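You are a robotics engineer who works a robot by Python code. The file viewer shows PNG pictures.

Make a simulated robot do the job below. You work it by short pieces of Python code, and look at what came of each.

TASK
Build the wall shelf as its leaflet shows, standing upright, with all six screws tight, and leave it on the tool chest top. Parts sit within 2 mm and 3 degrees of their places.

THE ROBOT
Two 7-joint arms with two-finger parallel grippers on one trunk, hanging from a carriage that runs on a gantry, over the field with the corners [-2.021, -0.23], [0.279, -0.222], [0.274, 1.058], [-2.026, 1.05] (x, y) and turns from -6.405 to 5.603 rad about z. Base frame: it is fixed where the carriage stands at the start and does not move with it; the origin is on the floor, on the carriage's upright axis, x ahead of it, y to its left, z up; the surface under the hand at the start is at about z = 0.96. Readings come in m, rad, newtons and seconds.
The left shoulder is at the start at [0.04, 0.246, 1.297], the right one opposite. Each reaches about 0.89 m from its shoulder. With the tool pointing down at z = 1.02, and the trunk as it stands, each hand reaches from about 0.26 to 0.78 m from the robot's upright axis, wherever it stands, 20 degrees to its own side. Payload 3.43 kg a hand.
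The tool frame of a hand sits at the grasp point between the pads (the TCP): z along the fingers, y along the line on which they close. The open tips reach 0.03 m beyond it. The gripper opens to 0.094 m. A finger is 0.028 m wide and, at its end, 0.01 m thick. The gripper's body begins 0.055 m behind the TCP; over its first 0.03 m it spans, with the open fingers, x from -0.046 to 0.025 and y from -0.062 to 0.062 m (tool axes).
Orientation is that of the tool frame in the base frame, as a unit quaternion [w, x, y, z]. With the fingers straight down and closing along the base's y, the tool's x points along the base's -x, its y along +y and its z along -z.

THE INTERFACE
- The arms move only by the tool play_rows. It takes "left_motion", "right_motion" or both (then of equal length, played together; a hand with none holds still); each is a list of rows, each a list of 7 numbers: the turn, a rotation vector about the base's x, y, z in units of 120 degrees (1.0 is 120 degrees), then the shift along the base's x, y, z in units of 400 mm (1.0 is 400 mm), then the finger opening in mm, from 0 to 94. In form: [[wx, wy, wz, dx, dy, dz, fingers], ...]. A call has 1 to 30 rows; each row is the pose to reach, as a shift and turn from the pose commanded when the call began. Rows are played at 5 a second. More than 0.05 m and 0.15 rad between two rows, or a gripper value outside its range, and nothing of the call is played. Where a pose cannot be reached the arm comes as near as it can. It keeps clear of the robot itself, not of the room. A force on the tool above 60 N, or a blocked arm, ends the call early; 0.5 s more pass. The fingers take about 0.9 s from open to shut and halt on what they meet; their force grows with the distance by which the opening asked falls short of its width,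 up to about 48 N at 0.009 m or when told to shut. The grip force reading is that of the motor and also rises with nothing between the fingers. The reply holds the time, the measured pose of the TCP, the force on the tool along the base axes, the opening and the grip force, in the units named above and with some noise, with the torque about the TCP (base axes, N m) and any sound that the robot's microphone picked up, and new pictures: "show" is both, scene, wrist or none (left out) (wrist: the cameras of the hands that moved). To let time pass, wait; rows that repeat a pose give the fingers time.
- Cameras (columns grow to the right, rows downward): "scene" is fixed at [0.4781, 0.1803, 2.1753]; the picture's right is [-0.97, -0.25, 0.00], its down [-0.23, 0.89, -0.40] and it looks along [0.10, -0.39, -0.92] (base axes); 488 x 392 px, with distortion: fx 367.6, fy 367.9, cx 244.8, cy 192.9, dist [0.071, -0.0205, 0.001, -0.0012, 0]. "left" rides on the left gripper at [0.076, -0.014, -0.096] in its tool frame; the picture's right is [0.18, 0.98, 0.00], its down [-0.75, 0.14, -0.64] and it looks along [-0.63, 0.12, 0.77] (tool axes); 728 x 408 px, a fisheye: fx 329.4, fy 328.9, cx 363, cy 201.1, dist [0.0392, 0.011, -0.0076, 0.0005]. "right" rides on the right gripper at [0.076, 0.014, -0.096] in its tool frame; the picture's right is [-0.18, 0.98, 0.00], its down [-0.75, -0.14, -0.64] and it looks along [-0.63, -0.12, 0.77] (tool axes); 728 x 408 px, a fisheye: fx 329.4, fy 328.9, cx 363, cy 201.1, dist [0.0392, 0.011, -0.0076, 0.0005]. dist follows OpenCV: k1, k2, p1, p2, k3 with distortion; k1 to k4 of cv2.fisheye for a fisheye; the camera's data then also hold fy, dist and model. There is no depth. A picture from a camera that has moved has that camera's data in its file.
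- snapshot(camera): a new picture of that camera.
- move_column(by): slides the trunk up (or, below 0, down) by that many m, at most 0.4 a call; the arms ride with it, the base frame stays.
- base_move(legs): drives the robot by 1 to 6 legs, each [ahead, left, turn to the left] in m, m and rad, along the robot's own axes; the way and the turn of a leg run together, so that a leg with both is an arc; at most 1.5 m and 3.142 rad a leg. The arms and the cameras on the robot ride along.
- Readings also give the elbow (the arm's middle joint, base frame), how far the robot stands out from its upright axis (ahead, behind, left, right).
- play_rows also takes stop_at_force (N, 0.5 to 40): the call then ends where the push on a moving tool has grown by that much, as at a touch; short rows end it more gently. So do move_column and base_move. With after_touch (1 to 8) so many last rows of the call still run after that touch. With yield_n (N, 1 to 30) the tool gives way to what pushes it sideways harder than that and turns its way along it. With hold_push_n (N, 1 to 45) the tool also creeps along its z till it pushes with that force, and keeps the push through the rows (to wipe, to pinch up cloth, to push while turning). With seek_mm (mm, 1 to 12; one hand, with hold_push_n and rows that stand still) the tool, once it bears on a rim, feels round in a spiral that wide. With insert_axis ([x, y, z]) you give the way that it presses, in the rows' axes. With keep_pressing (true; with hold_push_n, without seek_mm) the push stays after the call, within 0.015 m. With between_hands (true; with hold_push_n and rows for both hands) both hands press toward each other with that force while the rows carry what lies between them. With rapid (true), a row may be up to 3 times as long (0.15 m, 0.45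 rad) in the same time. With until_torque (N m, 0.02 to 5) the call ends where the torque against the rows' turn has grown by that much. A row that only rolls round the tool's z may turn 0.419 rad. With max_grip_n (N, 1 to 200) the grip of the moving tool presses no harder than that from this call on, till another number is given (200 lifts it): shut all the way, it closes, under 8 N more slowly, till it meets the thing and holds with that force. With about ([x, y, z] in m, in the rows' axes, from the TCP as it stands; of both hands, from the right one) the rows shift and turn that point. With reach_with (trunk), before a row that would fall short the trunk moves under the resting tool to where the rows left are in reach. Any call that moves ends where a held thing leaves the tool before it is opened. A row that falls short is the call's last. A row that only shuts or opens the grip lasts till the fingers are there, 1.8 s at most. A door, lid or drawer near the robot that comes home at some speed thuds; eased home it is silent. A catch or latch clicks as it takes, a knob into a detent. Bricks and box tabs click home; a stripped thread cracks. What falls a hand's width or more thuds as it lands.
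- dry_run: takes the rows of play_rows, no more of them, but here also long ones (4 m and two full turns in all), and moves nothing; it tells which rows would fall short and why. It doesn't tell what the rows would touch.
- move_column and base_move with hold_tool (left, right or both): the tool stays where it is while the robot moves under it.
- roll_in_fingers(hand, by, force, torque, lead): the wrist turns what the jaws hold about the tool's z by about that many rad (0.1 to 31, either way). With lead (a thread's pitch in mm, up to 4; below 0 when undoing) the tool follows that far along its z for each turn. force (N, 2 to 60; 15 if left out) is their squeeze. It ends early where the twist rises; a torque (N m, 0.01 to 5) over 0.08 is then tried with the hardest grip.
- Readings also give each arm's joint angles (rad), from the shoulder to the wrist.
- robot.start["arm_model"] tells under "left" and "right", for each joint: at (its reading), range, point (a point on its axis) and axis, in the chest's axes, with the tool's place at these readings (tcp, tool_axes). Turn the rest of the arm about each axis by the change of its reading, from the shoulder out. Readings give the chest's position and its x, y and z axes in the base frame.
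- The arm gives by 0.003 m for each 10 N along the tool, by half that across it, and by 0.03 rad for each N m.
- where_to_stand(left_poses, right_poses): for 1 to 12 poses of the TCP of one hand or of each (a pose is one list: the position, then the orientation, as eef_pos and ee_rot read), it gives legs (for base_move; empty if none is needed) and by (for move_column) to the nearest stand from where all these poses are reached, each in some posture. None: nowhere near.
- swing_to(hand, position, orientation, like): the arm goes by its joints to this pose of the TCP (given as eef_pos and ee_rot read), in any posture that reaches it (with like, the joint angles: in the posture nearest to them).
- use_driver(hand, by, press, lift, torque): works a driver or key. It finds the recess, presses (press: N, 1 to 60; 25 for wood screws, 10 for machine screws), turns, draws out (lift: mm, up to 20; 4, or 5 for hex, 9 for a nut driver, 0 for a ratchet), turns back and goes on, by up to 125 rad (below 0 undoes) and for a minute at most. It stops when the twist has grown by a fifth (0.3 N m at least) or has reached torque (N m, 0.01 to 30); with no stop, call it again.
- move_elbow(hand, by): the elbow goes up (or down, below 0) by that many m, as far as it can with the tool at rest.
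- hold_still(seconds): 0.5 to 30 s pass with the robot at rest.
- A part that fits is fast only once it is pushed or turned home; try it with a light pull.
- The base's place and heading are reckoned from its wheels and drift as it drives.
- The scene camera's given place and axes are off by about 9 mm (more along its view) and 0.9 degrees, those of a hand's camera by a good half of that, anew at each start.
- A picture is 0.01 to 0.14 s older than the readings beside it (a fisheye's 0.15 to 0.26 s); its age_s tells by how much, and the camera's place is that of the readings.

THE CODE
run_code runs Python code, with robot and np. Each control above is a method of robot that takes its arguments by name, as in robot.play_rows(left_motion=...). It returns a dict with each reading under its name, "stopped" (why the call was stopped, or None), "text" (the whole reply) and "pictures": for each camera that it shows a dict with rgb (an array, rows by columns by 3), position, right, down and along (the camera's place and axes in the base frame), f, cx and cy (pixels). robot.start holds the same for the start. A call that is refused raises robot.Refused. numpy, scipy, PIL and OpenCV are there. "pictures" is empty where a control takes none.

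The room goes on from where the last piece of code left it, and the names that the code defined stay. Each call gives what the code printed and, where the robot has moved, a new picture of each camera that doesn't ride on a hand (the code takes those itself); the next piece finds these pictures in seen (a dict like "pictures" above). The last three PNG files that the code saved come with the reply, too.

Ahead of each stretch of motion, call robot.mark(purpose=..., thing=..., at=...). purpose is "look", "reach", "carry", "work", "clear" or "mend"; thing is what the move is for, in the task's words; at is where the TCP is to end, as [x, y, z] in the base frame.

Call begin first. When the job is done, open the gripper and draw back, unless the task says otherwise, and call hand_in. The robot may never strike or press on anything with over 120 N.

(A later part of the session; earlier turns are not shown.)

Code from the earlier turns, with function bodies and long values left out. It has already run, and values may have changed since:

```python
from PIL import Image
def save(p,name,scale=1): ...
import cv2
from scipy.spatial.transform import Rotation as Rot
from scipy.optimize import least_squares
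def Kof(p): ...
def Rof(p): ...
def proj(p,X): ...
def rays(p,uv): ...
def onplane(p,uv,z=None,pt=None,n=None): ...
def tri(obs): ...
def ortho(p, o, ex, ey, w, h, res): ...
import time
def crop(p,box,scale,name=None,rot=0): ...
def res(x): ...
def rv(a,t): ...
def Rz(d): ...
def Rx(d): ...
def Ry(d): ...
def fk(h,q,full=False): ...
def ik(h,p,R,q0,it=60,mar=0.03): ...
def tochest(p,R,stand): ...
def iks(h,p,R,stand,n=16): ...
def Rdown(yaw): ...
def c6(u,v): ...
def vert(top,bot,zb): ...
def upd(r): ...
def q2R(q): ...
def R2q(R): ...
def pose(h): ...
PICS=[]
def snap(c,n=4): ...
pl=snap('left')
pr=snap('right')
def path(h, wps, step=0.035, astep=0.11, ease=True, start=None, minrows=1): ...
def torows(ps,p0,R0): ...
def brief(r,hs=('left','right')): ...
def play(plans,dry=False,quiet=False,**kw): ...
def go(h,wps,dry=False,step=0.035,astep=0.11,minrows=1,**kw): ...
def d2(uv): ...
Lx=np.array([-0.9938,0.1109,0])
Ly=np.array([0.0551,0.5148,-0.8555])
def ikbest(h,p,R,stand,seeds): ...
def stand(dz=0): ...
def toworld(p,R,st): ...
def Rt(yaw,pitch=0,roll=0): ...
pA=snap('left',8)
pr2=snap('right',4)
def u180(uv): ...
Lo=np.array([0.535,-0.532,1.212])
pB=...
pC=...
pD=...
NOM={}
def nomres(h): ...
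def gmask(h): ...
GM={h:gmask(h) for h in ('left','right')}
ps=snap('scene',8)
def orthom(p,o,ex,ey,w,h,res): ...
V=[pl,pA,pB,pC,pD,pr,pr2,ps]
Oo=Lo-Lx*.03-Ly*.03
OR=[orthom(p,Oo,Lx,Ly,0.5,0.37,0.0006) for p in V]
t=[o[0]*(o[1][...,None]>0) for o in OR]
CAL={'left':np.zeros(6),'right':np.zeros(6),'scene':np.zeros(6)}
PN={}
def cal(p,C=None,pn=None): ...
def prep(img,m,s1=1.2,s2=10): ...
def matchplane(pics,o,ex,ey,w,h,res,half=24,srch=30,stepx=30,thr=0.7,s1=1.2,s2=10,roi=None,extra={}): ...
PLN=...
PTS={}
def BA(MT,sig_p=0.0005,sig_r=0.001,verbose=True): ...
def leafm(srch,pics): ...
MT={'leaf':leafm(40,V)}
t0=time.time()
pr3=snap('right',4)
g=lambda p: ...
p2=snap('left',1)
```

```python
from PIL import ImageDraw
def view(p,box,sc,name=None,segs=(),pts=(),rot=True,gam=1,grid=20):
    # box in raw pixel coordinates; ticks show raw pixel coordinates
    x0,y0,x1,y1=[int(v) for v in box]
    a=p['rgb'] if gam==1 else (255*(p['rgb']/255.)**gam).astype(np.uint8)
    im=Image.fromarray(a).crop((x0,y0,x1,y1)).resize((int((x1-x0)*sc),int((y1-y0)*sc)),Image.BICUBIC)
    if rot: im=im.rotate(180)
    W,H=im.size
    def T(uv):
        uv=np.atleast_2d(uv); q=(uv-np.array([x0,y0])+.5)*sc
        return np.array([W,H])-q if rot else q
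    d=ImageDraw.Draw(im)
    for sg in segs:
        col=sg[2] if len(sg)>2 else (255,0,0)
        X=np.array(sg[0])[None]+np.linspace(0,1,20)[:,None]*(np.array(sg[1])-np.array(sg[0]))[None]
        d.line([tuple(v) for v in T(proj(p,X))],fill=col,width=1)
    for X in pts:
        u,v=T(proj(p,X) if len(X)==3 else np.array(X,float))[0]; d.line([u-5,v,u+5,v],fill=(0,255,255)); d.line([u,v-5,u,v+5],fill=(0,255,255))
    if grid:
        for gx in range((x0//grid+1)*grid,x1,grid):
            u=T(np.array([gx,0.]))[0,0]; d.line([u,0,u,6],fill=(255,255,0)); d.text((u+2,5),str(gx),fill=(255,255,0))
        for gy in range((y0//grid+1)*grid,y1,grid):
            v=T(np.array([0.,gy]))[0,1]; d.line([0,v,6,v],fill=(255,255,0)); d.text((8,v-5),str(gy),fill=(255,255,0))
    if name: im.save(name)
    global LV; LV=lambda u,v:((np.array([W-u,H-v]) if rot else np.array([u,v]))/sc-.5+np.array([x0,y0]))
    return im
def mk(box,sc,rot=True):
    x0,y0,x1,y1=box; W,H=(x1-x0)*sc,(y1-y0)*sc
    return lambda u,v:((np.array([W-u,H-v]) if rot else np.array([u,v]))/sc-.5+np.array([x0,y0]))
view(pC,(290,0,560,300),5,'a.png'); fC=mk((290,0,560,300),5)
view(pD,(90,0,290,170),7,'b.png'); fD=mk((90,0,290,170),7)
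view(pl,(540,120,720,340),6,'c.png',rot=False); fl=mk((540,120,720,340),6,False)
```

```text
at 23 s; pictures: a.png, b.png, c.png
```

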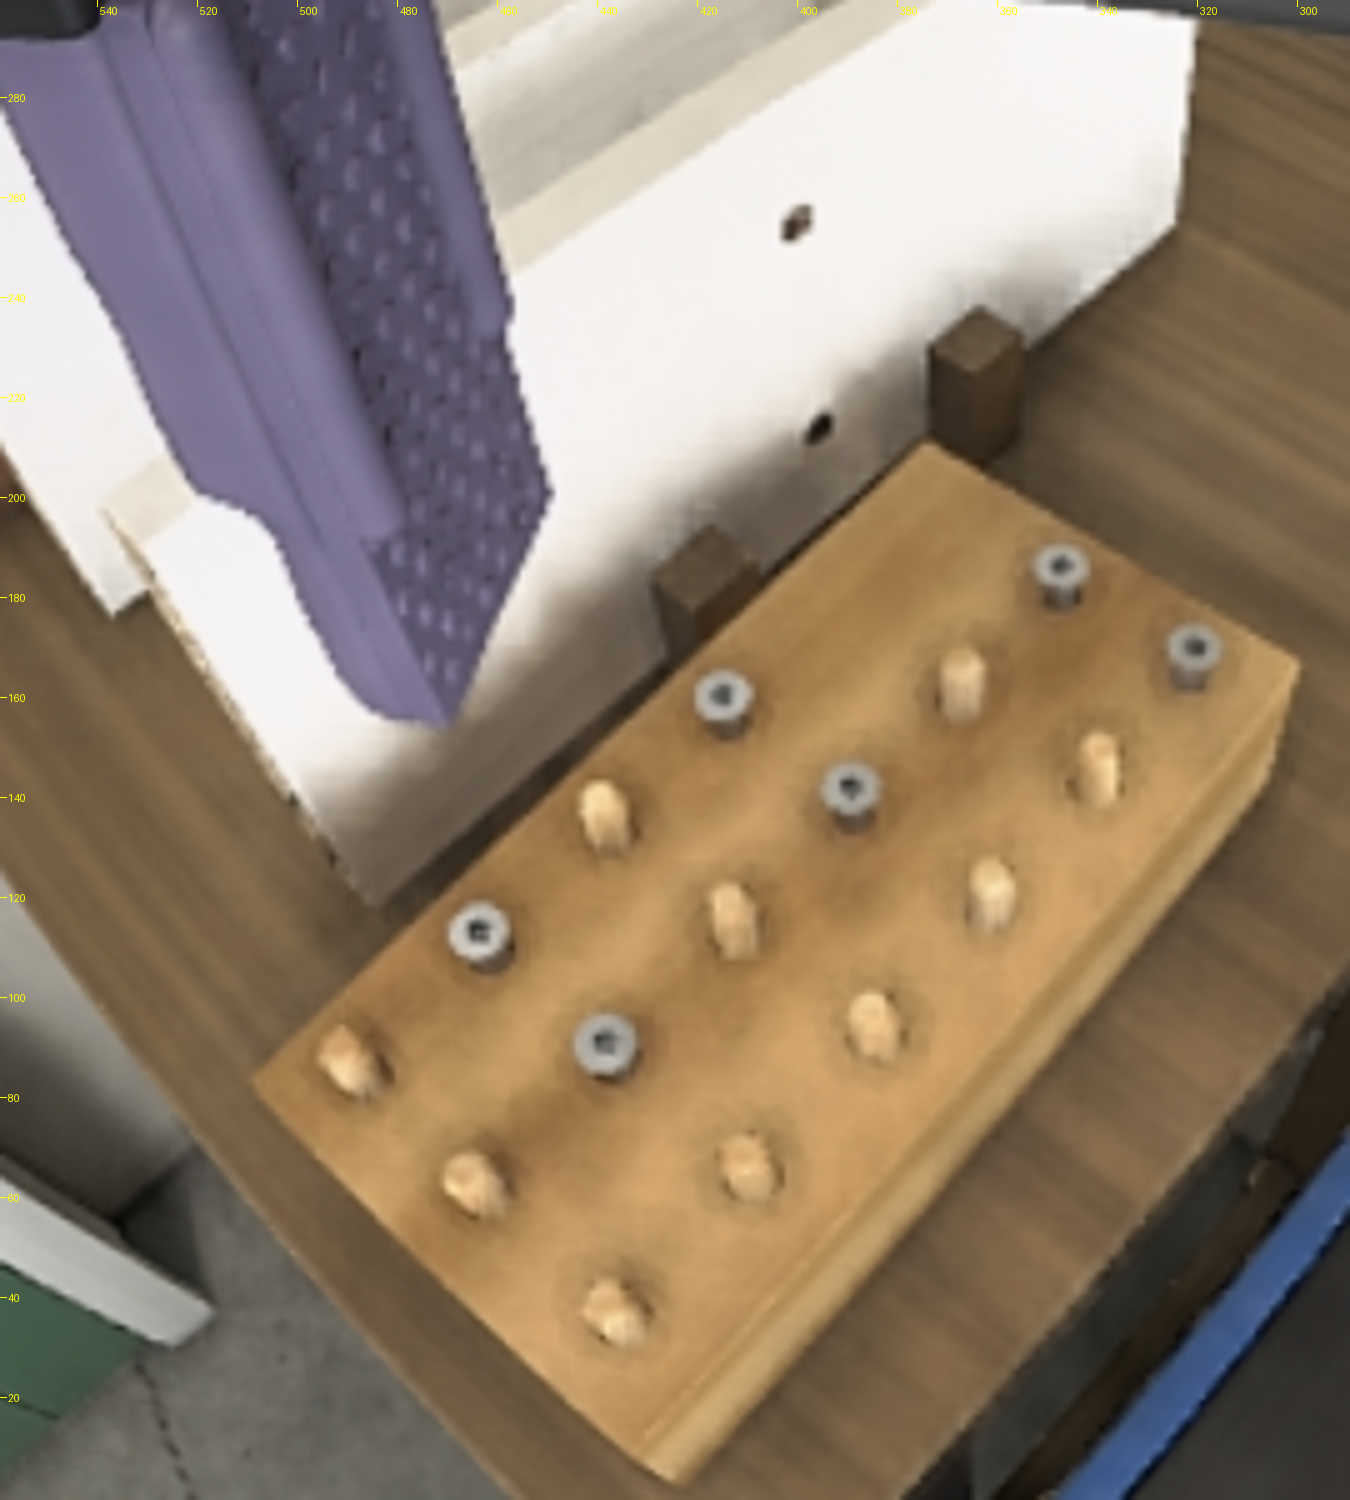

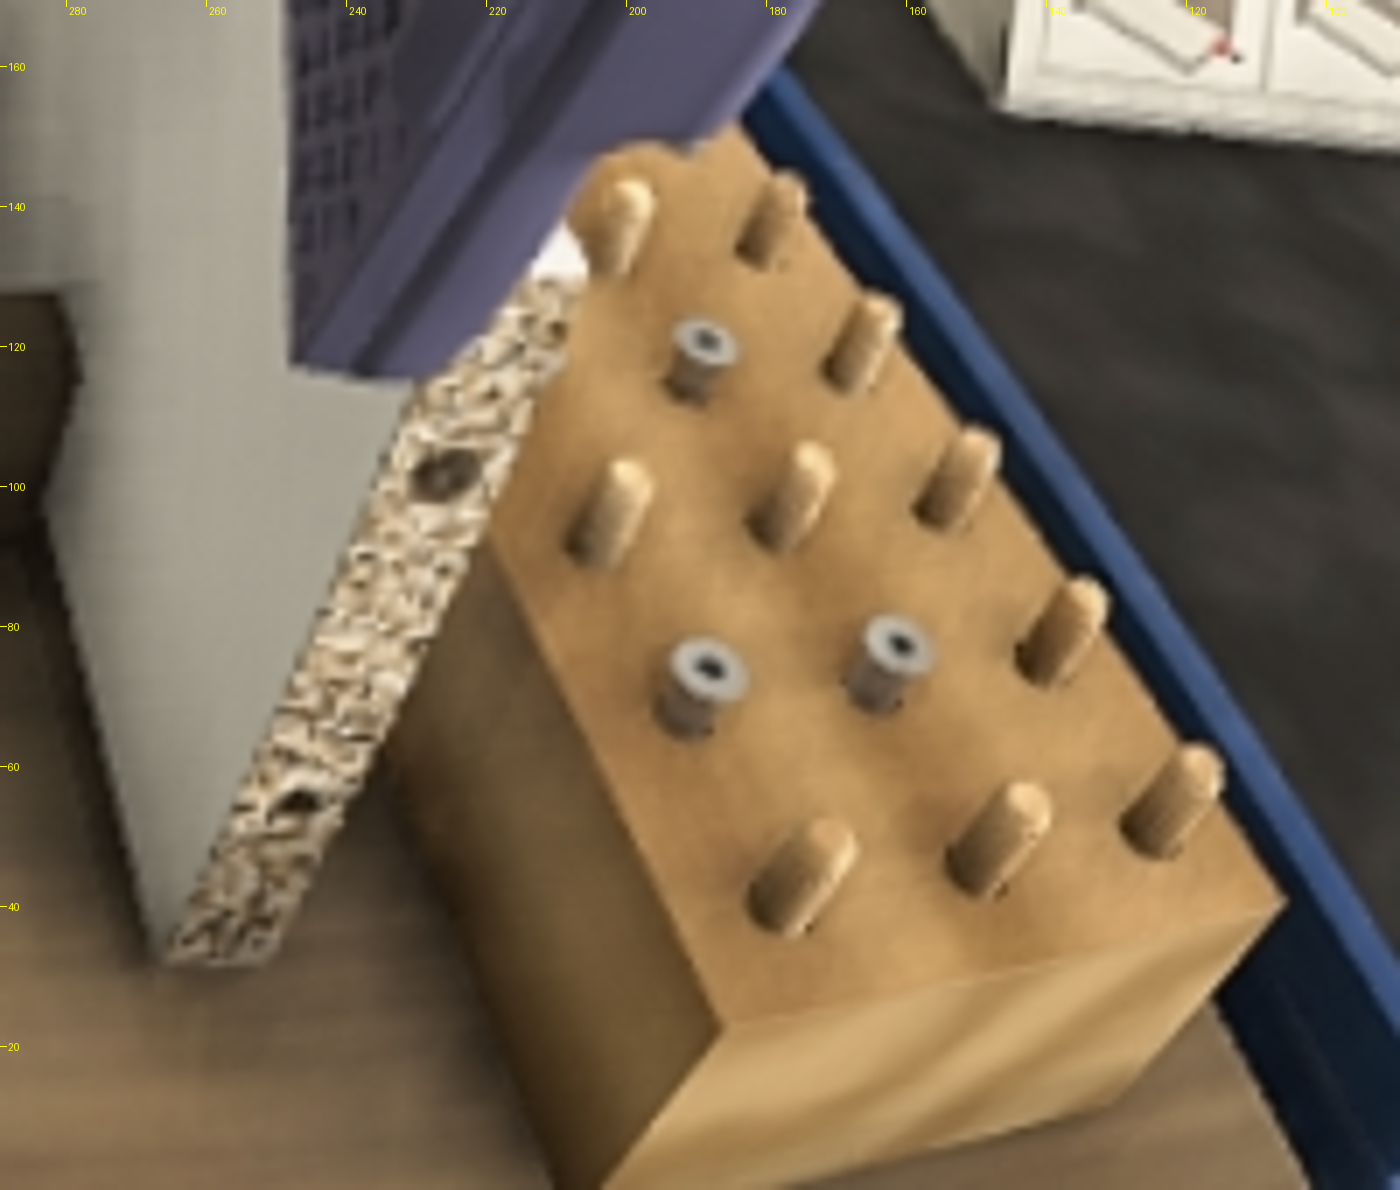

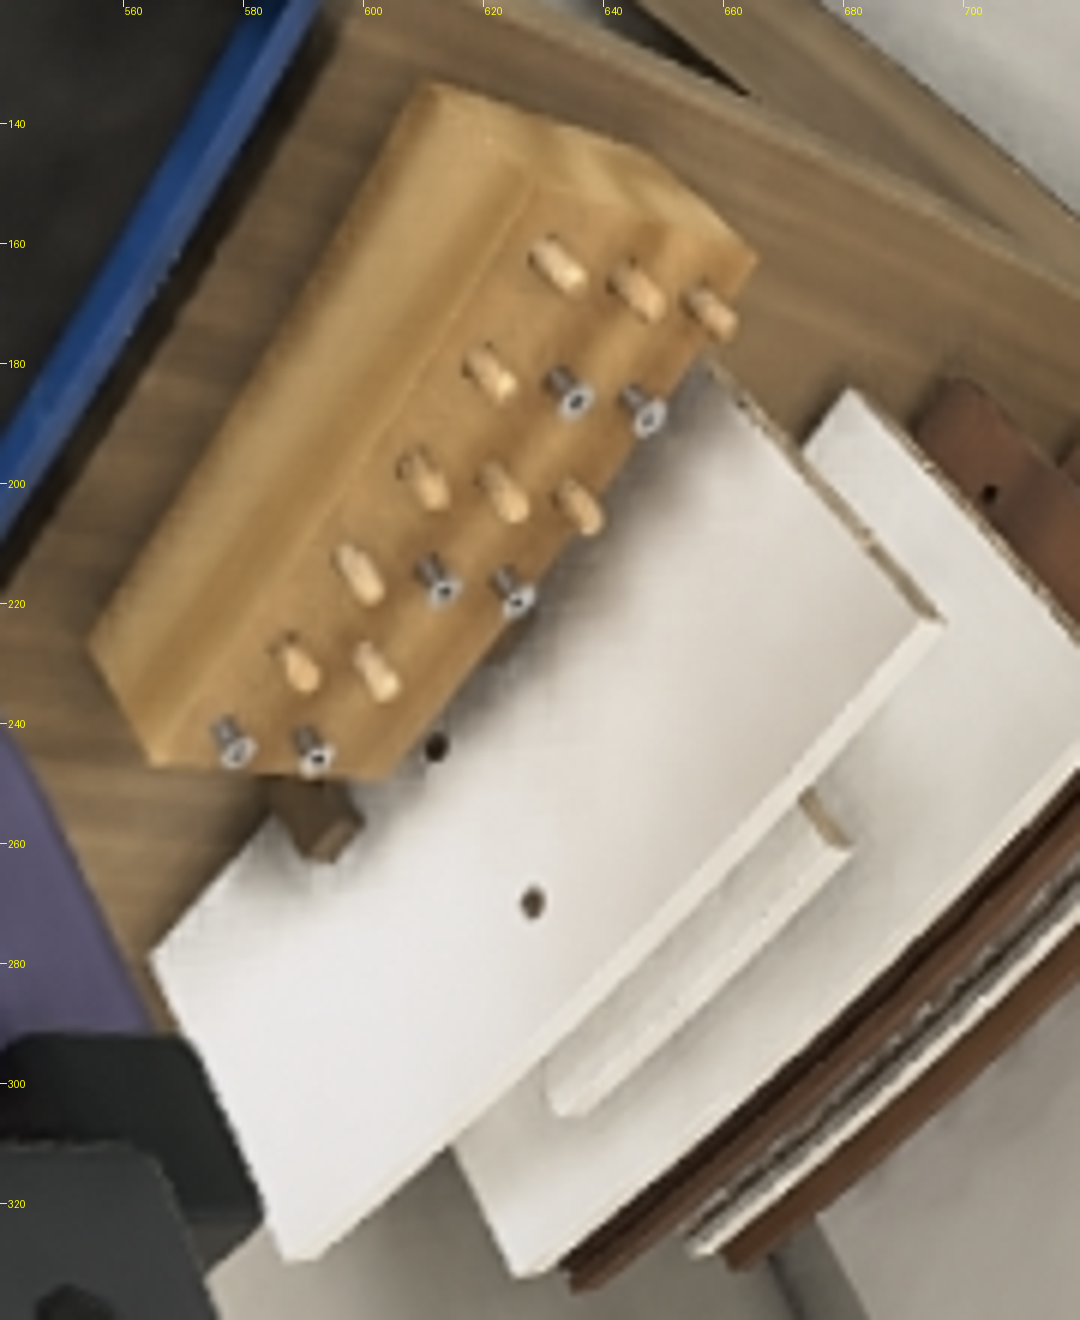

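```python
def addpt(n,*obs):
    PTS[n]=[(p['id'],np.array(uv,float)) for p,uv in obs]
T=dict(s11=((605,1043),(898,644),(574,400)),s21=((479,931),(708,668),(647,416)),s13=((851,788),(706,342),(443,590)),s23=((723,695),None,(516,599)),s05=((1195,648),None,(236,749)),s15=((1061,567),None,(316,757)),
 bFp=((252,1082),(722,1027),(759,259)),bFm=((640,1453),(1287,901),(540,181)),bBm=((1301,661),None,(155,765)),bBp=((929,440),None,(388,778)),b0Fm=((681,1487),(1112,1100),(432,82)),b0Bm=((1268,778),None,(90,642)),
 mh1=((797,223),None,(533,902)),mh0=((819,428),None,(436,746)),m0n=((375,906),(268,964),None),m1n=((145,543),(592,277),(922,622)),m0f=((1177,226),None,(149,960)))
for n,(a,b_,c) in T.items():
    addpt(n,*[(p,f(*uv)) for p,f,uv in ((pC,fC,a),(pD,fD,b_),(pl,fl,c)) if uv is not None])
def craw(p,uv):
    q=dict(p); q.update(right=np.array([1.,0,0]),down=np.array([0,1.,0]),along=np.array([0,0,1.])); return rays(q,uv)
def basepose(p,src):
    if p['cam']=='scene' or src=='cam': return Rof(p),np.array(p['position'])
    h=p['cam']; tR=q2R(p['st'][h+'_ee_rot']); return tR@NOM[h]['R'],np.array(p['st'][h+'_eef_pos'])+tR@NOM[h]['p']
from scipy.sparse import lil_matrix
def BA(MT,sig_p=0.0007,sig_r=0.0015,verbose=1,src='cam',commit=True):
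    ids=sorted({int(i) for M in MT.values() for i in M[:,:2].ravel()}|{i for v in PTS.values() for i,_ in v}); idn=[i for i in ids if PICS[i]['cam']!='scene']
    ix={i:k for k,i in enumerate(ids)}; names=list(MT); pn=list(PTS); cams=['left','right','scene']
    R0=np.array([basepose(PICS[i],src)[0] for i in ids]); P0=np.array([basepose(PICS[i],src)[1] for i in ids]); ci=np.array([cams.index(PICS[i]['cam']) for i in ids]); ni=np.array([ix[i] for i in idn])
    X0=[tri([(cal(PICS[i]),uv) for i,uv in PTS[k]])[0] for k in pn]
    x0=np.r_[CAL['left'],CAL['right'],CAL['scene'],np.zeros(3*len(names)),np.zeros(6*len(idn)),np.ravel(X0)]
    I=[];J=[];A=[];B=[];K=[];W=[];G=[]
    for kk,(k,M) in enumerate(MT.items()):
        for i,j in np.unique(M[:,:2],axis=0):
            m=M[(M[:,0]==i)&(M[:,1]==j)]; i,j=int(i),int(j); a,b=craw(PICS[i],m[:,2:4]),craw(PICS[j],m[:,4:6])
            o,ex,ey=PLN[k]; Xm=onplane(cal(PICS[i]),m[:,2:4],pt=o,n=np.cross(ex,ey)).mean(0)
            if np.linalg.norm(Xm-P0[ix[i]])>np.linalg.norm(Xm-P0[ix[j]]): i,j,a,b=j,i,b,a
            G.append((k,i,j,len(I),len(I)+len(m))); I+=[ix[i]]*len(m); J+=[ix[j]]*len(m); K+=[kk]*len(m); W+=[1/0.3/max(1,len(m)/15)**.5]*len(m); A.append(a); B.append(b)
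    I,J,K,W=map(np.array,(I,J,K,W)); A=np.vstack(A); B=np.vstack(B)
    oi=np.array([ix[i] for k in pn for i,_ in PTS[k]]); ok=np.array([a for a,k in enumerate(pn) for _ in PTS[k]]); orr=np.vstack([craw(PICS[i],uv) for k in pn for i,uv in PTS[k]])
    def tang(B):
        t1=np.cross(B,[0,1.,0]); t1/=-np.linalg.norm(t1,axis=1)[:,None]; return t1,np.cross(B,t1)
    t1,t2=tang(B); o1,o2=tang(orr)
    def unpack(x):
        a=18+3*len(names); return x[:18].reshape(3,6),x[18:a].reshape(-1,3),x[a:a+6*len(idn)].reshape(-1,6),x[a+6*len(idn):].reshape(-1,3)
    def plane(k,v):
        o,ex,ey=PLN[k]; n=np.cross(ex,ey); R=Rot.from_rotvec(ex*v[0]+ey*v[1]).as_matrix(); return o+n*v[2],R@ex,R@ey
    def f(x,parts=False):
        C,pv,N,X=unpack(x); R=R0@Rot.from_rotvec(C[ci,:3]).as_matrix(); Pp=P0+np.einsum('nij,nj->ni',R0,C[ci,3:])
        R[ni]=Rot.from_rotvec(N[:,:3]).as_matrix()@R[ni]; Pp[ni]+=N[:,3:]
        pls=[plane(k,v) for k,v in zip(names,pv)]; o=np.array([a[0] for a in pls])[K]; n=np.array([np.cross(a[1],a[2]) for a in pls])[K]
        v=np.einsum('nij,nj->ni',R[I],A); Xw=Pp[I]+v*(((o-Pp[I])*n).sum(1)/(v*n).sum(1))[:,None]
        w=np.einsum('nji,nj->ni',R[J],Xw-Pp[J]); w/=np.linalg.norm(w,axis=1)[:,None]; e=330*np.c_[(w*t1).sum(1),(w*t2).sum(1)]
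        w=np.einsum('nji,nj->ni',R[oi],X[ok]-Pp[oi]); w/=np.linalg.norm(w,axis=1)[:,None]; e2=330*np.c_[(w*o1).sum(1),(w*o2).sum(1)]
        if parts: return e,e2
        return np.r_[(e*W[:,None]).ravel(),e2.ravel()/0.4,(C/np.r_[[0.015]*3,[0.01]*3]).ravel(),(N/np.r_[[sig_r]*3,[sig_p]*3]).ravel(),np.ravel([v[:2]/0.001 for k,v in zip(names,pv) if k!='leaf'])]
    o=least_squares(f,x0,loss='soft_l1',f_scale=2,x_scale=0.001,max_nfev=25)
    C,pv,N,X=unpack(o.x); sd=np.sqrt(np.diag(np.linalg.inv(o.jac.T@o.jac))); e,e2=f(o.x,True)
    print('cost',o.cost)
    if verbose>1:
        print([(k,i,j,b-a,float(np.round(np.sqrt(np.median((e[a:b]**2).sum(1))),2))) for k,i,j,a,b in G])
        for a,k in enumerate(pn): print(k,X[a],np.round(e2[ok==a],1).tolist())
    if verbose:
        for i,v in zip(idn,N): print(i,PICS[i]['cam'],np.round(v*1000,1))
    for a,k in enumerate(cams):
        print(k,np.round(C[a]*1000,1),'sd',np.round(sd[6*a:6*a+6]*1000,1))
        if commit: CAL[k]=C[a].copy()
    if commit:
        for k,v in zip(names,pv): PLN[k]=list(plane(k,v)); print(k,PLN[k])
        PN.update(dict(zip(idn,N)))
    return dict(zip(pn,X))
MT={'leaf':leafm(14,V)}
t0=time.time(); BA(MT,src='read',commit=False); XP=BA(MT,verbose=2); print(time.time()-t0)
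```

```text
cost 64.36538239887803
0 left [-1.5 -1.6  0.4  1.3 -0.3  1.2]
1 right [ 0.2  0.5 -0.1 -0.2  0.1 -0.2]
2 left [-0.1  2.5 -7.6 -0.9 -0.2  0.1]
3 right [-0.1 -0.6  0.2  0.2 -0.1  0.3]
4 left [-1.4 -4.  -1.  -0.1  0.1 -0.9]
5 left [ 0.6  2.3  1.6  0.4  0.1 -0. ]
6 left [ 1.3 -1.   1.8 -0.4  0.3 -0.2]
left [-0.7 -1.2 -2.4  0.3 -3.8  7.7] sd [2.5 1.6 1.5 1.9 2.1 1.5]
right [ 8.5  9.4 -3.7  4.9  7.  -8.7] sd [2.7 2.1 1.9 2.4 1.9 2.2]
scene [11.4 -9.6  7.2  1.9 -0.9 22.1] sd [3.7 3.5 2.  4.5 4.7 2.5]
cost 64.94018058451721
[('leaf', 0, 1, 32, 0.07), ('leaf', 0, 3, 19, 0.08), ('leaf', 4, 0, 29, 0.08), ('leaf', 5, 0, 8, 0.15), ('leaf', 0, 6, 32, 0.07), ('leaf', 0, 7, 31, 0.05), ('leaf', 1, 3, 160, 0.07), ('leaf', 1, 7, 190, 0.06), ('leaf', 2, 1, 84, 0.06), ('leaf', 2, 3, 84, 0.08), ('leaf', 2, 4, 31, 0.07), ('leaf', 2, 5, 16, 0.07), ('leaf', 2, 6, 60, 0.08), ('leaf', 2, 7, 89, 0.07), ('leaf', 3, 7, 183, 0.07), ('leaf', 4, 1, 82, 0.04), ('leaf', 4, 3, 55, 0.06), ('leaf', 4, 5, 30, 0.07), ('leaf', 4, 6, 57, 0.05), ('leaf', 4, 7, 78, 0.05), ('leaf', 5, 1, 35, 0.06), ('leaf', 5, 3, 17, 0.1), ('leaf', 5, 6, 24, 0.05), ('leaf', 5, 7, 35, 0.05), ('leaf', 1, 6, 134, 0.06), ('leaf', 6, 3, 113, 0.08), ('leaf', 6, 7, 135, 0.06)]
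s11 [ 0.7157 -0.1814  1.0119] [[-0.3, 0.2], [-0.2, -0.5], [0.5, 0.3]]
s21 [ 0.7456 -0.1801  1.0118] [[-0.3, 0.1], [-0.1, -0.5], [0.4, 0.4]]
s13 [ 0.7184 -0.241   1.0116] [[-0.2, 0.1], [-0.1, -0.4], [0.3, 0.2]]
s23 [ 0.7495 -0.2404  1.0095] [[-0.0, 0.0], [0.0, -0.0]]
s05 [ 0.6918 -0.303   1.0097] [[0.0, -0.0], [-0.0, 0.1]]
s15 [ 0.7218 -0.3015  1.01  ] [[-0.0, 0.0], [0.0, -0.1]]
bFp [ 0.758 -0.135  1.003] [[-0.0, 0.3], [-0.2, -0.1], [-0.1, -0.1]]
bFm [ 0.6683 -0.1393  1.0034] [[0.6, -0.4], [0.2, 0.1], [-1.1, 0.8]]
bBm [ 0.6768 -0.3173  1.0035] [[-0.0, 0.0], [0.0, -0.0]]
bBp [ 0.765  -0.3124  1.0044] [[0.2, -0.2], [-0.2, 0.6]]
b0Fm [ 0.6691 -0.1385  0.959 ] [[0.3, 0.3], [-0.3, 0.1], [-0.7, -0.1]]
b0Bm [ 0.677  -0.3177  0.9586] [[0.2, -0.2], [-0.2, 0.5]]
mh1 [ 0.7929 -0.3079  1.0503] [[0.0, -0.0], [-0.0, 0.0]]
mh0 [ 0.7931 -0.3081  0.9915] [[0.0, -0.0], [-0.0, 0.1]]
m0n [ 0.7917 -0.1738  0.9638] [[0.1, -0.2], [0.1, 0.2]]
m1n [ 0.7921 -0.1744  1.0809] [[0.1, -0.6], [0.3, 0.6], [-0.0, -0.2]]
m0f [ 0.7899 -0.4395  0.9645] [[-0.1, 0.2], [0.1, -0.4]]
0 left [-0.8 -2.9 -0.   1.6 -0.6  0.5]
1 right [-0.3 -0.1  0.5 -0.2  0.2  0.1]
2 left [-1.4  1.  -6.4 -2.  -0.5  0.2]
3 right [ 0.4  0.  -0.4  0.2 -0.2 -0. ]
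4 left [-0.2 -3.2 -1.3  0.1  0.5  0.1]
5 left [-0.4  1.7  1.6 -0.5  0.  -0.7]
6 left [ 2.1  0.3  3.3  0.4  0.6 -0.1]
left [ 2.7  2.2 -1.4  2.2 -3.7  7. ] sd [2.4 1.8 1.5 1.9 2.2 1.5]
right [11.1 13.1 -3.6  4.4  4.7 -6.6] sd [2.7 2.1 1.9 2.5 1.9 2.3]
scene [ 10.6 -11.8   6.2   0.6   0.4  22.1] sd [3.7 3.5 2.1 4.5 4.7 2.6]
leaf [array([ 0.5359, -0.5238,  1.217 ]), array([-0.9922,  0.1244,  0.008 ]), array([ 0.0535,  0.5008, -0.8639])]
8.266786575317383
at 23 s; pictures: none, as the robot has not moved
```

```python
def cp(p): return cal(p,pn=PN.get(p['id']))
fb=mk((330,0,650,280),4.5); fc=mk((90,0,410,280),4.5)
cD=cp(pD)
def fitp(name,f,c,extra_end=(),extra_face=(),zb=0.9638):
    # c: dict corner -> px ; corner key (side +1/-1 in x, end 0 near/1 far, top 0/1)
    def X(x,k):
        x0,y0,yaw,lean,L,Hh,t=x
        return np.array([x0,y0,zb])+Rz(yaw)@Ry(lean)@np.array([k[0]*t/2,-k[1]*L,k[2]*Hh])
    def res(x): return np.r_[np.ravel([proj(cD,X(x,k))[0]-f(*uv) for k,uv in c.items()]),(x[4]-.27)*.1,x[2]*.05,x[3]*.05]
    o=least_squares(res,[0.9,-0.17,0,0,.27,.12,.016]); x=o.x
    print(name,np.round(x,4),'rms',np.round(np.sqrt(np.mean(o.fun**2)),2))
    R=Rz(x[2])@Ry(x[3]); O=np.array([x[0],x[1],zb])
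    for uv in extra_end: print('   end',R.T@(onplane(cD,f(*uv),pt=O,n=R[:,1])[0]-O))
    for uv in extra_face: print('   face',R.T@(onplane(cD,f(*uv),pt=O-R[:,0]*x[6]/2,n=R[:,0])[0]-O))
    return x
RK={}
RK['top']=fitp('top',fc,{(1,0,1):(91,579),(-1,0,1):(199,584),(1,0,0):(77,1115),(-1,0,0):(158,1118),(1,1,1):(156,31),(-1,1,1):(206,31)},[(133,790),(123,1010),(110,618)])
RK['div']=fitp('div',fc,{(1,0,1):(415,402),(-1,0,1):(491,407),(1,0,0):(350,845),(-1,0,0):(409,845),(1,1,1):(363,168),(-1,1,1):(417,173)},[(435,530),(393,749)])
RK['mid']=fitp('mid',fc,{(-1,0,1):(915,672),(1,0,0):(648,1114),(-1,0,0):(712,1115),(1,1,1):(519,94),(-1,1,1):(563,99)},[(825,799),(729,1012)])
RK['s1']=fitp('s1',fb,{(1,0,1):(733,623),(-1,0,1):(839,632),(1,0,0):(853,1166),(-1,0,0):(932,1173),(1,1,1):(1063,5),(-1,1,1):(1109,8)},[(812,667),(843,690)],[(899,756),(931,976),(1033,337),(1036,545),(1099,140)])
RK['bot']=fitp('bot',fb,{(1,0,1):(421,517),(-1,0,1):(508,518),(1,0,0):(602,1051),(-1,0,0):(670,1061),(1,1,1):(875,10),(-1,1,1):(921,14)},[(522,722),(602,945)])
RK['s2']=fitp('s2',fb,{(1,0,1):(77,542),(-1,0,1):(142,549),(1,0,0):(340,1078),(-1,0,0):(392,1088)},[],[(377,897)])
cs=cp(ps)
view(ps,(40,85,180,235),9,'a.png',rot=False)
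view(pD,(395,90,470,290),7,'b.png',gam=0.7)
```

```text
top [ 0.9089 -0.1731  0.1983  0.1159  0.2614  0.1295  0.0147] rms 0.22
   end [0.0001 0.     0.0901]
   end [-0.     -0.      0.0349]
   end [0.0045 0.     0.1229]
div [ 0.8532 -0.248  -0.3139  1.0411  0.1174  0.1167  0.0139] rms 0.14
   end [-0.0003  0.      0.0886]
   end [ 0.0008 -0.      0.0305]
mid [ 0.7984 -0.174   0.1183  0.6513  0.2641  0.1169  0.0136] rms 0.22
   end [-0.0001  0.      0.0903]
   end [0.0002 0.     0.0344]
s1 [ 0.9639 -0.1555 -0.197   0.0421  0.2918  0.1303  0.0143] rms 0.18
   end [-0.0028  0.      0.1241]
   end [-0.0065  0.      0.1207]
   face [-0.0071 -0.019   0.0907]
   face [-0.0071 -0.0199  0.0353]
   face [-0.0071 -0.1521  0.092 ]
   face [-0.0071 -0.1498  0.0359]
   face [-0.0071 -0.2725  0.0948]
bot [ 1.0193 -0.1725 -0.219  -0.1931  0.2623  0.1297  0.0145] rms 0.39
   end [-0.0002 -0.      0.0903]
   end [-0.0015  0.      0.0354]
s2 [ 1.0724 -0.1537  3.4553 -0.1968  0.27    0.131   0.0125] rms 0.14
   face [-0.0062 -0.0211  0.0339]
at 23 s; pictures: a.png, b.png
```

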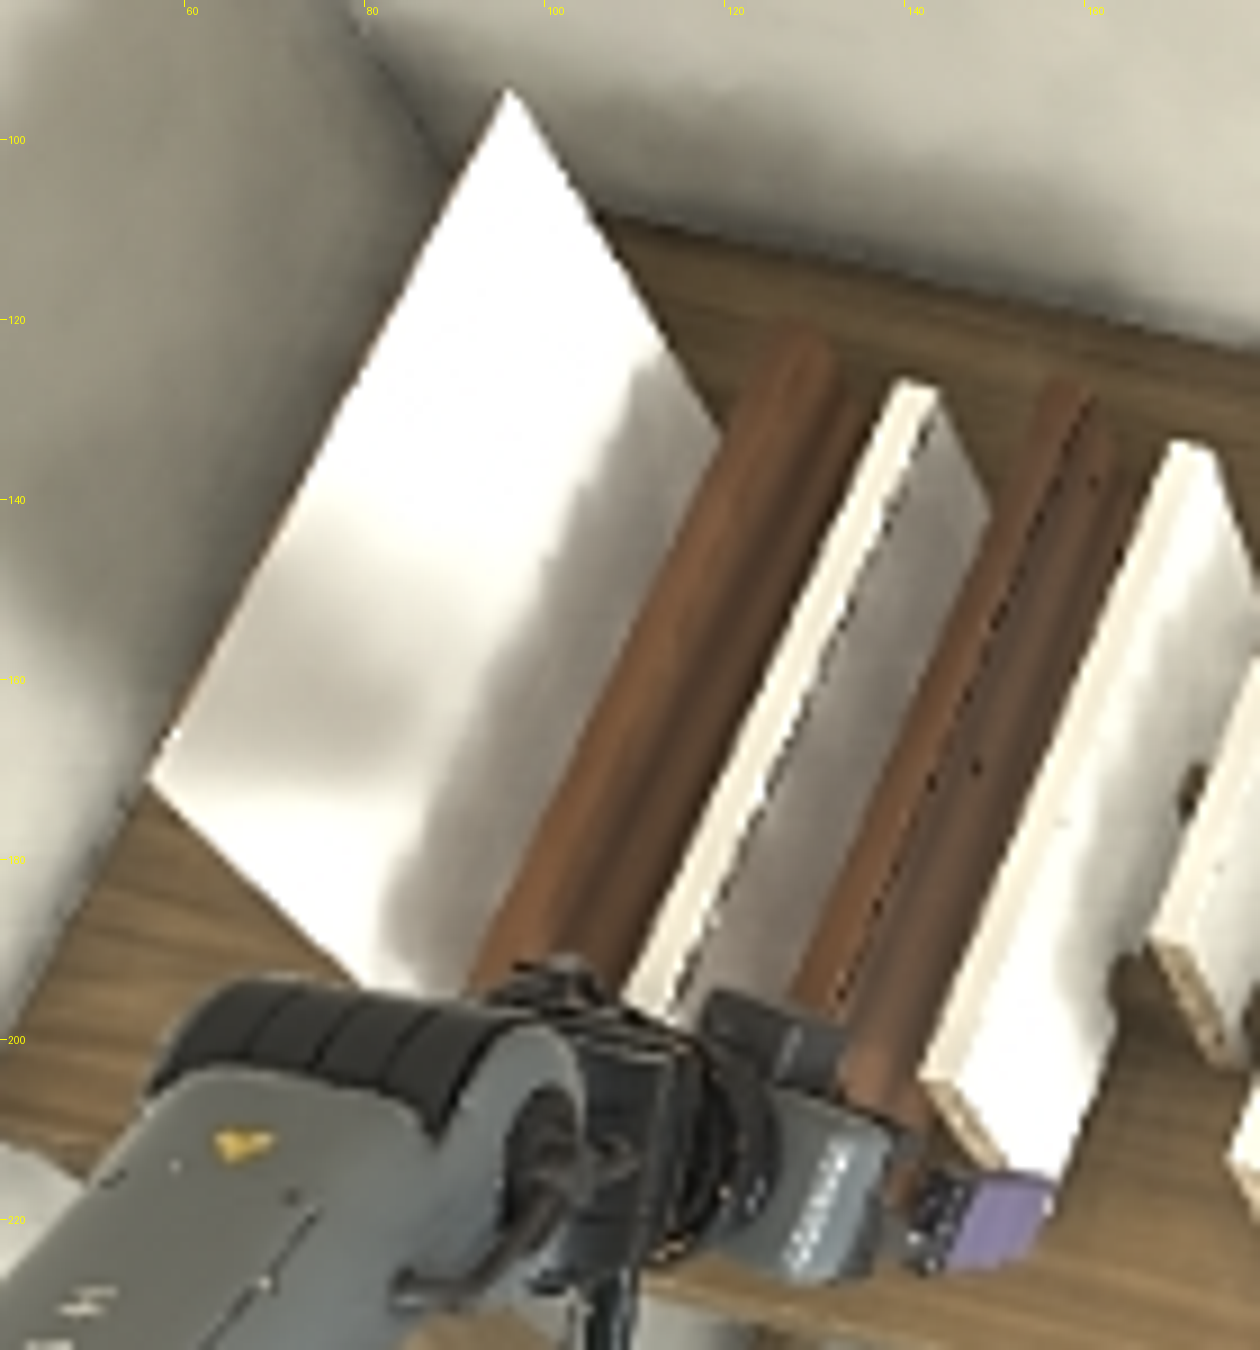

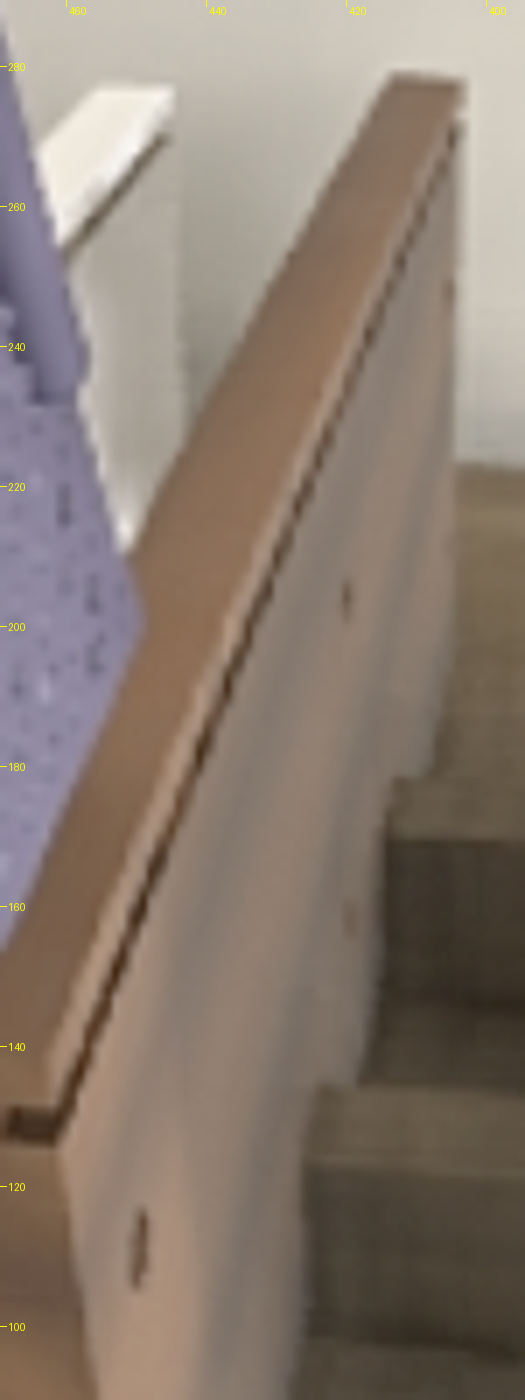

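```python
PLN['mat']=[np.array([0.10,-0.13,0.958]),np.array([1.,0,0]),np.array([0,-1.,0])]
def matm(pics,srch=12):
    o,ex,ey=PLN['mat']; W,H=int(0.5/.001),int(0.24/.001); roi=np.full((H,W),255,np.uint8)
    cv2.fillPoly(roi,[np.array([(0,185),(500,240),(0,240)])],0)
    return matchplane(pics,o,ex,ey,0.5,0.24,0.001,half=26,srch=srch,stepx=26,thr=0.75,s1=2,s2=16,roi=roi)
MT['mat']=matm([pl,pr,pC,pB,pD,ps]); print(len(MT['mat']))
XP=BA(MT,verbose=2)
t=[orthom(cp(p),[-0.15,-0.05,PLN['mat'][0][2]],[1,0,0],[0,-1,0],0.85,0.4,0.0006)[0] for p in (pl,pC)]
Image.fromarray(np.vstack(t)).save('a.png')
view(pD,(30,0,130,70),12,'b.png',gam=0.7)
view(pl,(500,60,640,160),9,'c.png',rot=False,gam=.7)
cD=cp(pD); cs=cp(ps)
for uv in [np.array([727,407])-np.array([27,113])/2,fb(183,980)]: print(onplane(cD,uv,pt=[1.128,0,0],n=np.array([1.,0,0])))
for uv in [(150,778),(510,90)]: print(onplane(cs,np.array(uv)/9-.5+[40,85],pt=[1.128,0,0],n=np.array([1.,0,0])))
```

```text
194
cost 88.55429951527569
[('leaf', 0, 1, 32, 0.06), ('leaf', 0, 3, 19, 0.06), ('leaf', 4, 0, 29, 0.07), ('leaf', 5, 0, 8, 0.13), ('leaf', 0, 6, 32, 0.07), ('leaf', 0, 7, 31, 0.05), ('leaf', 1, 3, 160, 0.07), ('leaf', 1, 7, 190, 0.06), ('leaf', 2, 1, 84, 0.06), ('leaf', 2, 3, 84, 0.07), ('leaf', 2, 4, 31, 0.07), ('leaf', 2, 5, 16, 0.08), ('leaf', 2, 6, 60, 0.08), ('leaf', 2, 7, 89, 0.07), ('leaf', 3, 7, 183, 0.07), ('leaf', 4, 1, 82, 0.05), ('leaf', 4, 3, 55, 0.05), ('leaf', 4, 5, 30, 0.08), ('leaf', 4, 6, 57, 0.05), ('leaf', 4, 7, 78, 0.06), ('leaf', 5, 1, 35, 0.06), ('leaf', 5, 3, 17, 0.1), ('leaf', 5, 6, 24, 0.04), ('leaf', 5, 7, 35, 0.06), ('leaf', 1, 6, 134, 0.06), ('leaf', 6, 3, 113, 0.08), ('leaf', 6, 7, 135, 0.07), ('mat', 0, 1, 23, 0.11), ('mat', 0, 6, 10, 0.18), ('mat', 0, 7, 61, 0.16), ('mat', 5, 1, 1, 0.18), ('mat',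 6, 1, 15, 0.15), ('mat', 1, 7, 35, 0.1), ('mat', 5, 6, 5, 0.14), ('mat', 5, 7, 5, 0.09), ('mat', 6, 7, 39, 0.09)]
s11 [ 0.7155 -0.182   1.0118] [[-0.3, 0.1], [-0.1, -0.4], [0.5, 0.2]]
s21 [ 0.7454 -0.1807  1.0117] [[-0.2, 0.1], [-0.1, -0.4], [0.3, 0.4]]
s13 [ 0.7182 -0.2417  1.0117] [[-0.2, 0.1], [-0.1, -0.3], [0.3, 0.2]]
s23 [ 0.7493 -0.2411  1.0097] [[-0.0, 0.0], [0.0, -0.0]]
s05 [ 0.6915 -0.3037  1.0101] [[0.1, -0.1], [-0.1, 0.1]]
s15 [ 0.7215 -0.3022  1.0103] [[-0.0, 0.0], [0.0, -0.0]]
bFp [ 0.7579 -0.1356  1.0028] [[-0.0, 0.3], [-0.2, -0.1], [-0.1, -0.2]]
bFm [ 0.668  -0.1398  1.0032] [[0.6, -0.4], [0.3, 0.1], [-1.1, 0.7]]
bBm [ 0.6765 -0.318   1.0039] [[0.0, -0.0], [-0.0, 0.0]]
bBp [ 0.7647 -0.3131  1.0048] [[0.2, -0.2], [-0.2, 0.6]]
b0Fm [ 0.6689 -0.1391  0.9587] [[0.3, 0.3], [-0.2, 0.1], [-0.7, -0.2]]
b0Bm [ 0.6767 -0.3184  0.959 ] [[0.2, -0.2], [-0.2, 0.6]]
mh1 [ 0.7927 -0.3085  1.0507] [[0.0, -0.0], [-0.0, 0.1]]
mh0 [ 0.7929 -0.3088  0.9919] [[0.0, -0.0], [-0.0, 0.1]]
m0n [ 0.7916 -0.1746  0.9636] [[0.1, -0.2], [0.1, 0.2]]
m1n [ 0.792  -0.1749  1.0809] [[0.1, -0.7], [0.3, 0.6], [-0.0, -0.2]]
m0f [ 0.7896 -0.4402  0.9653] [[-0.1, 0.1], [0.1, -0.3]]
0 left [-0.7 -3.3  0.6  1.3 -0.6  0.1]
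1 right [-0.5 -0.1  0.3 -0.2  0.   0.1]
2 left [-1.5  1.  -7.6 -1.9 -0.4  0.3]
3 right [ 0.6  0.  -0.2  0.2 -0.  -0. ]
4 left [-0.3 -3.2 -2.   0.1  0.4  0.2]
5 left [-0.6  2.4  2.  -0.7  0.  -0.5]
6 left [ 2.  -0.2  3.3  0.7  0.5 -0.1]
left [ 0.2  1.4 -1.1  2.1 -3.9  6.9] sd [1.8 1.7 1.3 1.9 2.1 1.5]
right [ 8.4 12.  -1.9  4.5  3.2 -7.6] sd [2.1 1.8 1.8 2.4 1.7 2.1]
scene [ 12.2 -10.3   8.2  -0.7   1.3  23.8] sd [3.2 2.8 1.6 3.8 4.1 2.3]
leaf [array([ 0.5359, -0.5235,  1.2172]), array([-0.992 ,  0.1256,  0.0087]), array([ 0.0531,  0.4985, -0.8653])]
mat [array([ 0.1   , -0.13  ,  0.9571]), array([ 1.    ,  0.    , -0.0002]), array([-0.    , -1.    , -0.0004])]
[[ 1.128  -0.1648  1.2231]]
[[ 1.128  -0.1684  0.9629]]
[[ 1.128  -0.1678  1.2266]]
[[ 1.128  -0.4432  1.228 ]]
at 23 s; pictures: a.png, b.png, c.png
```

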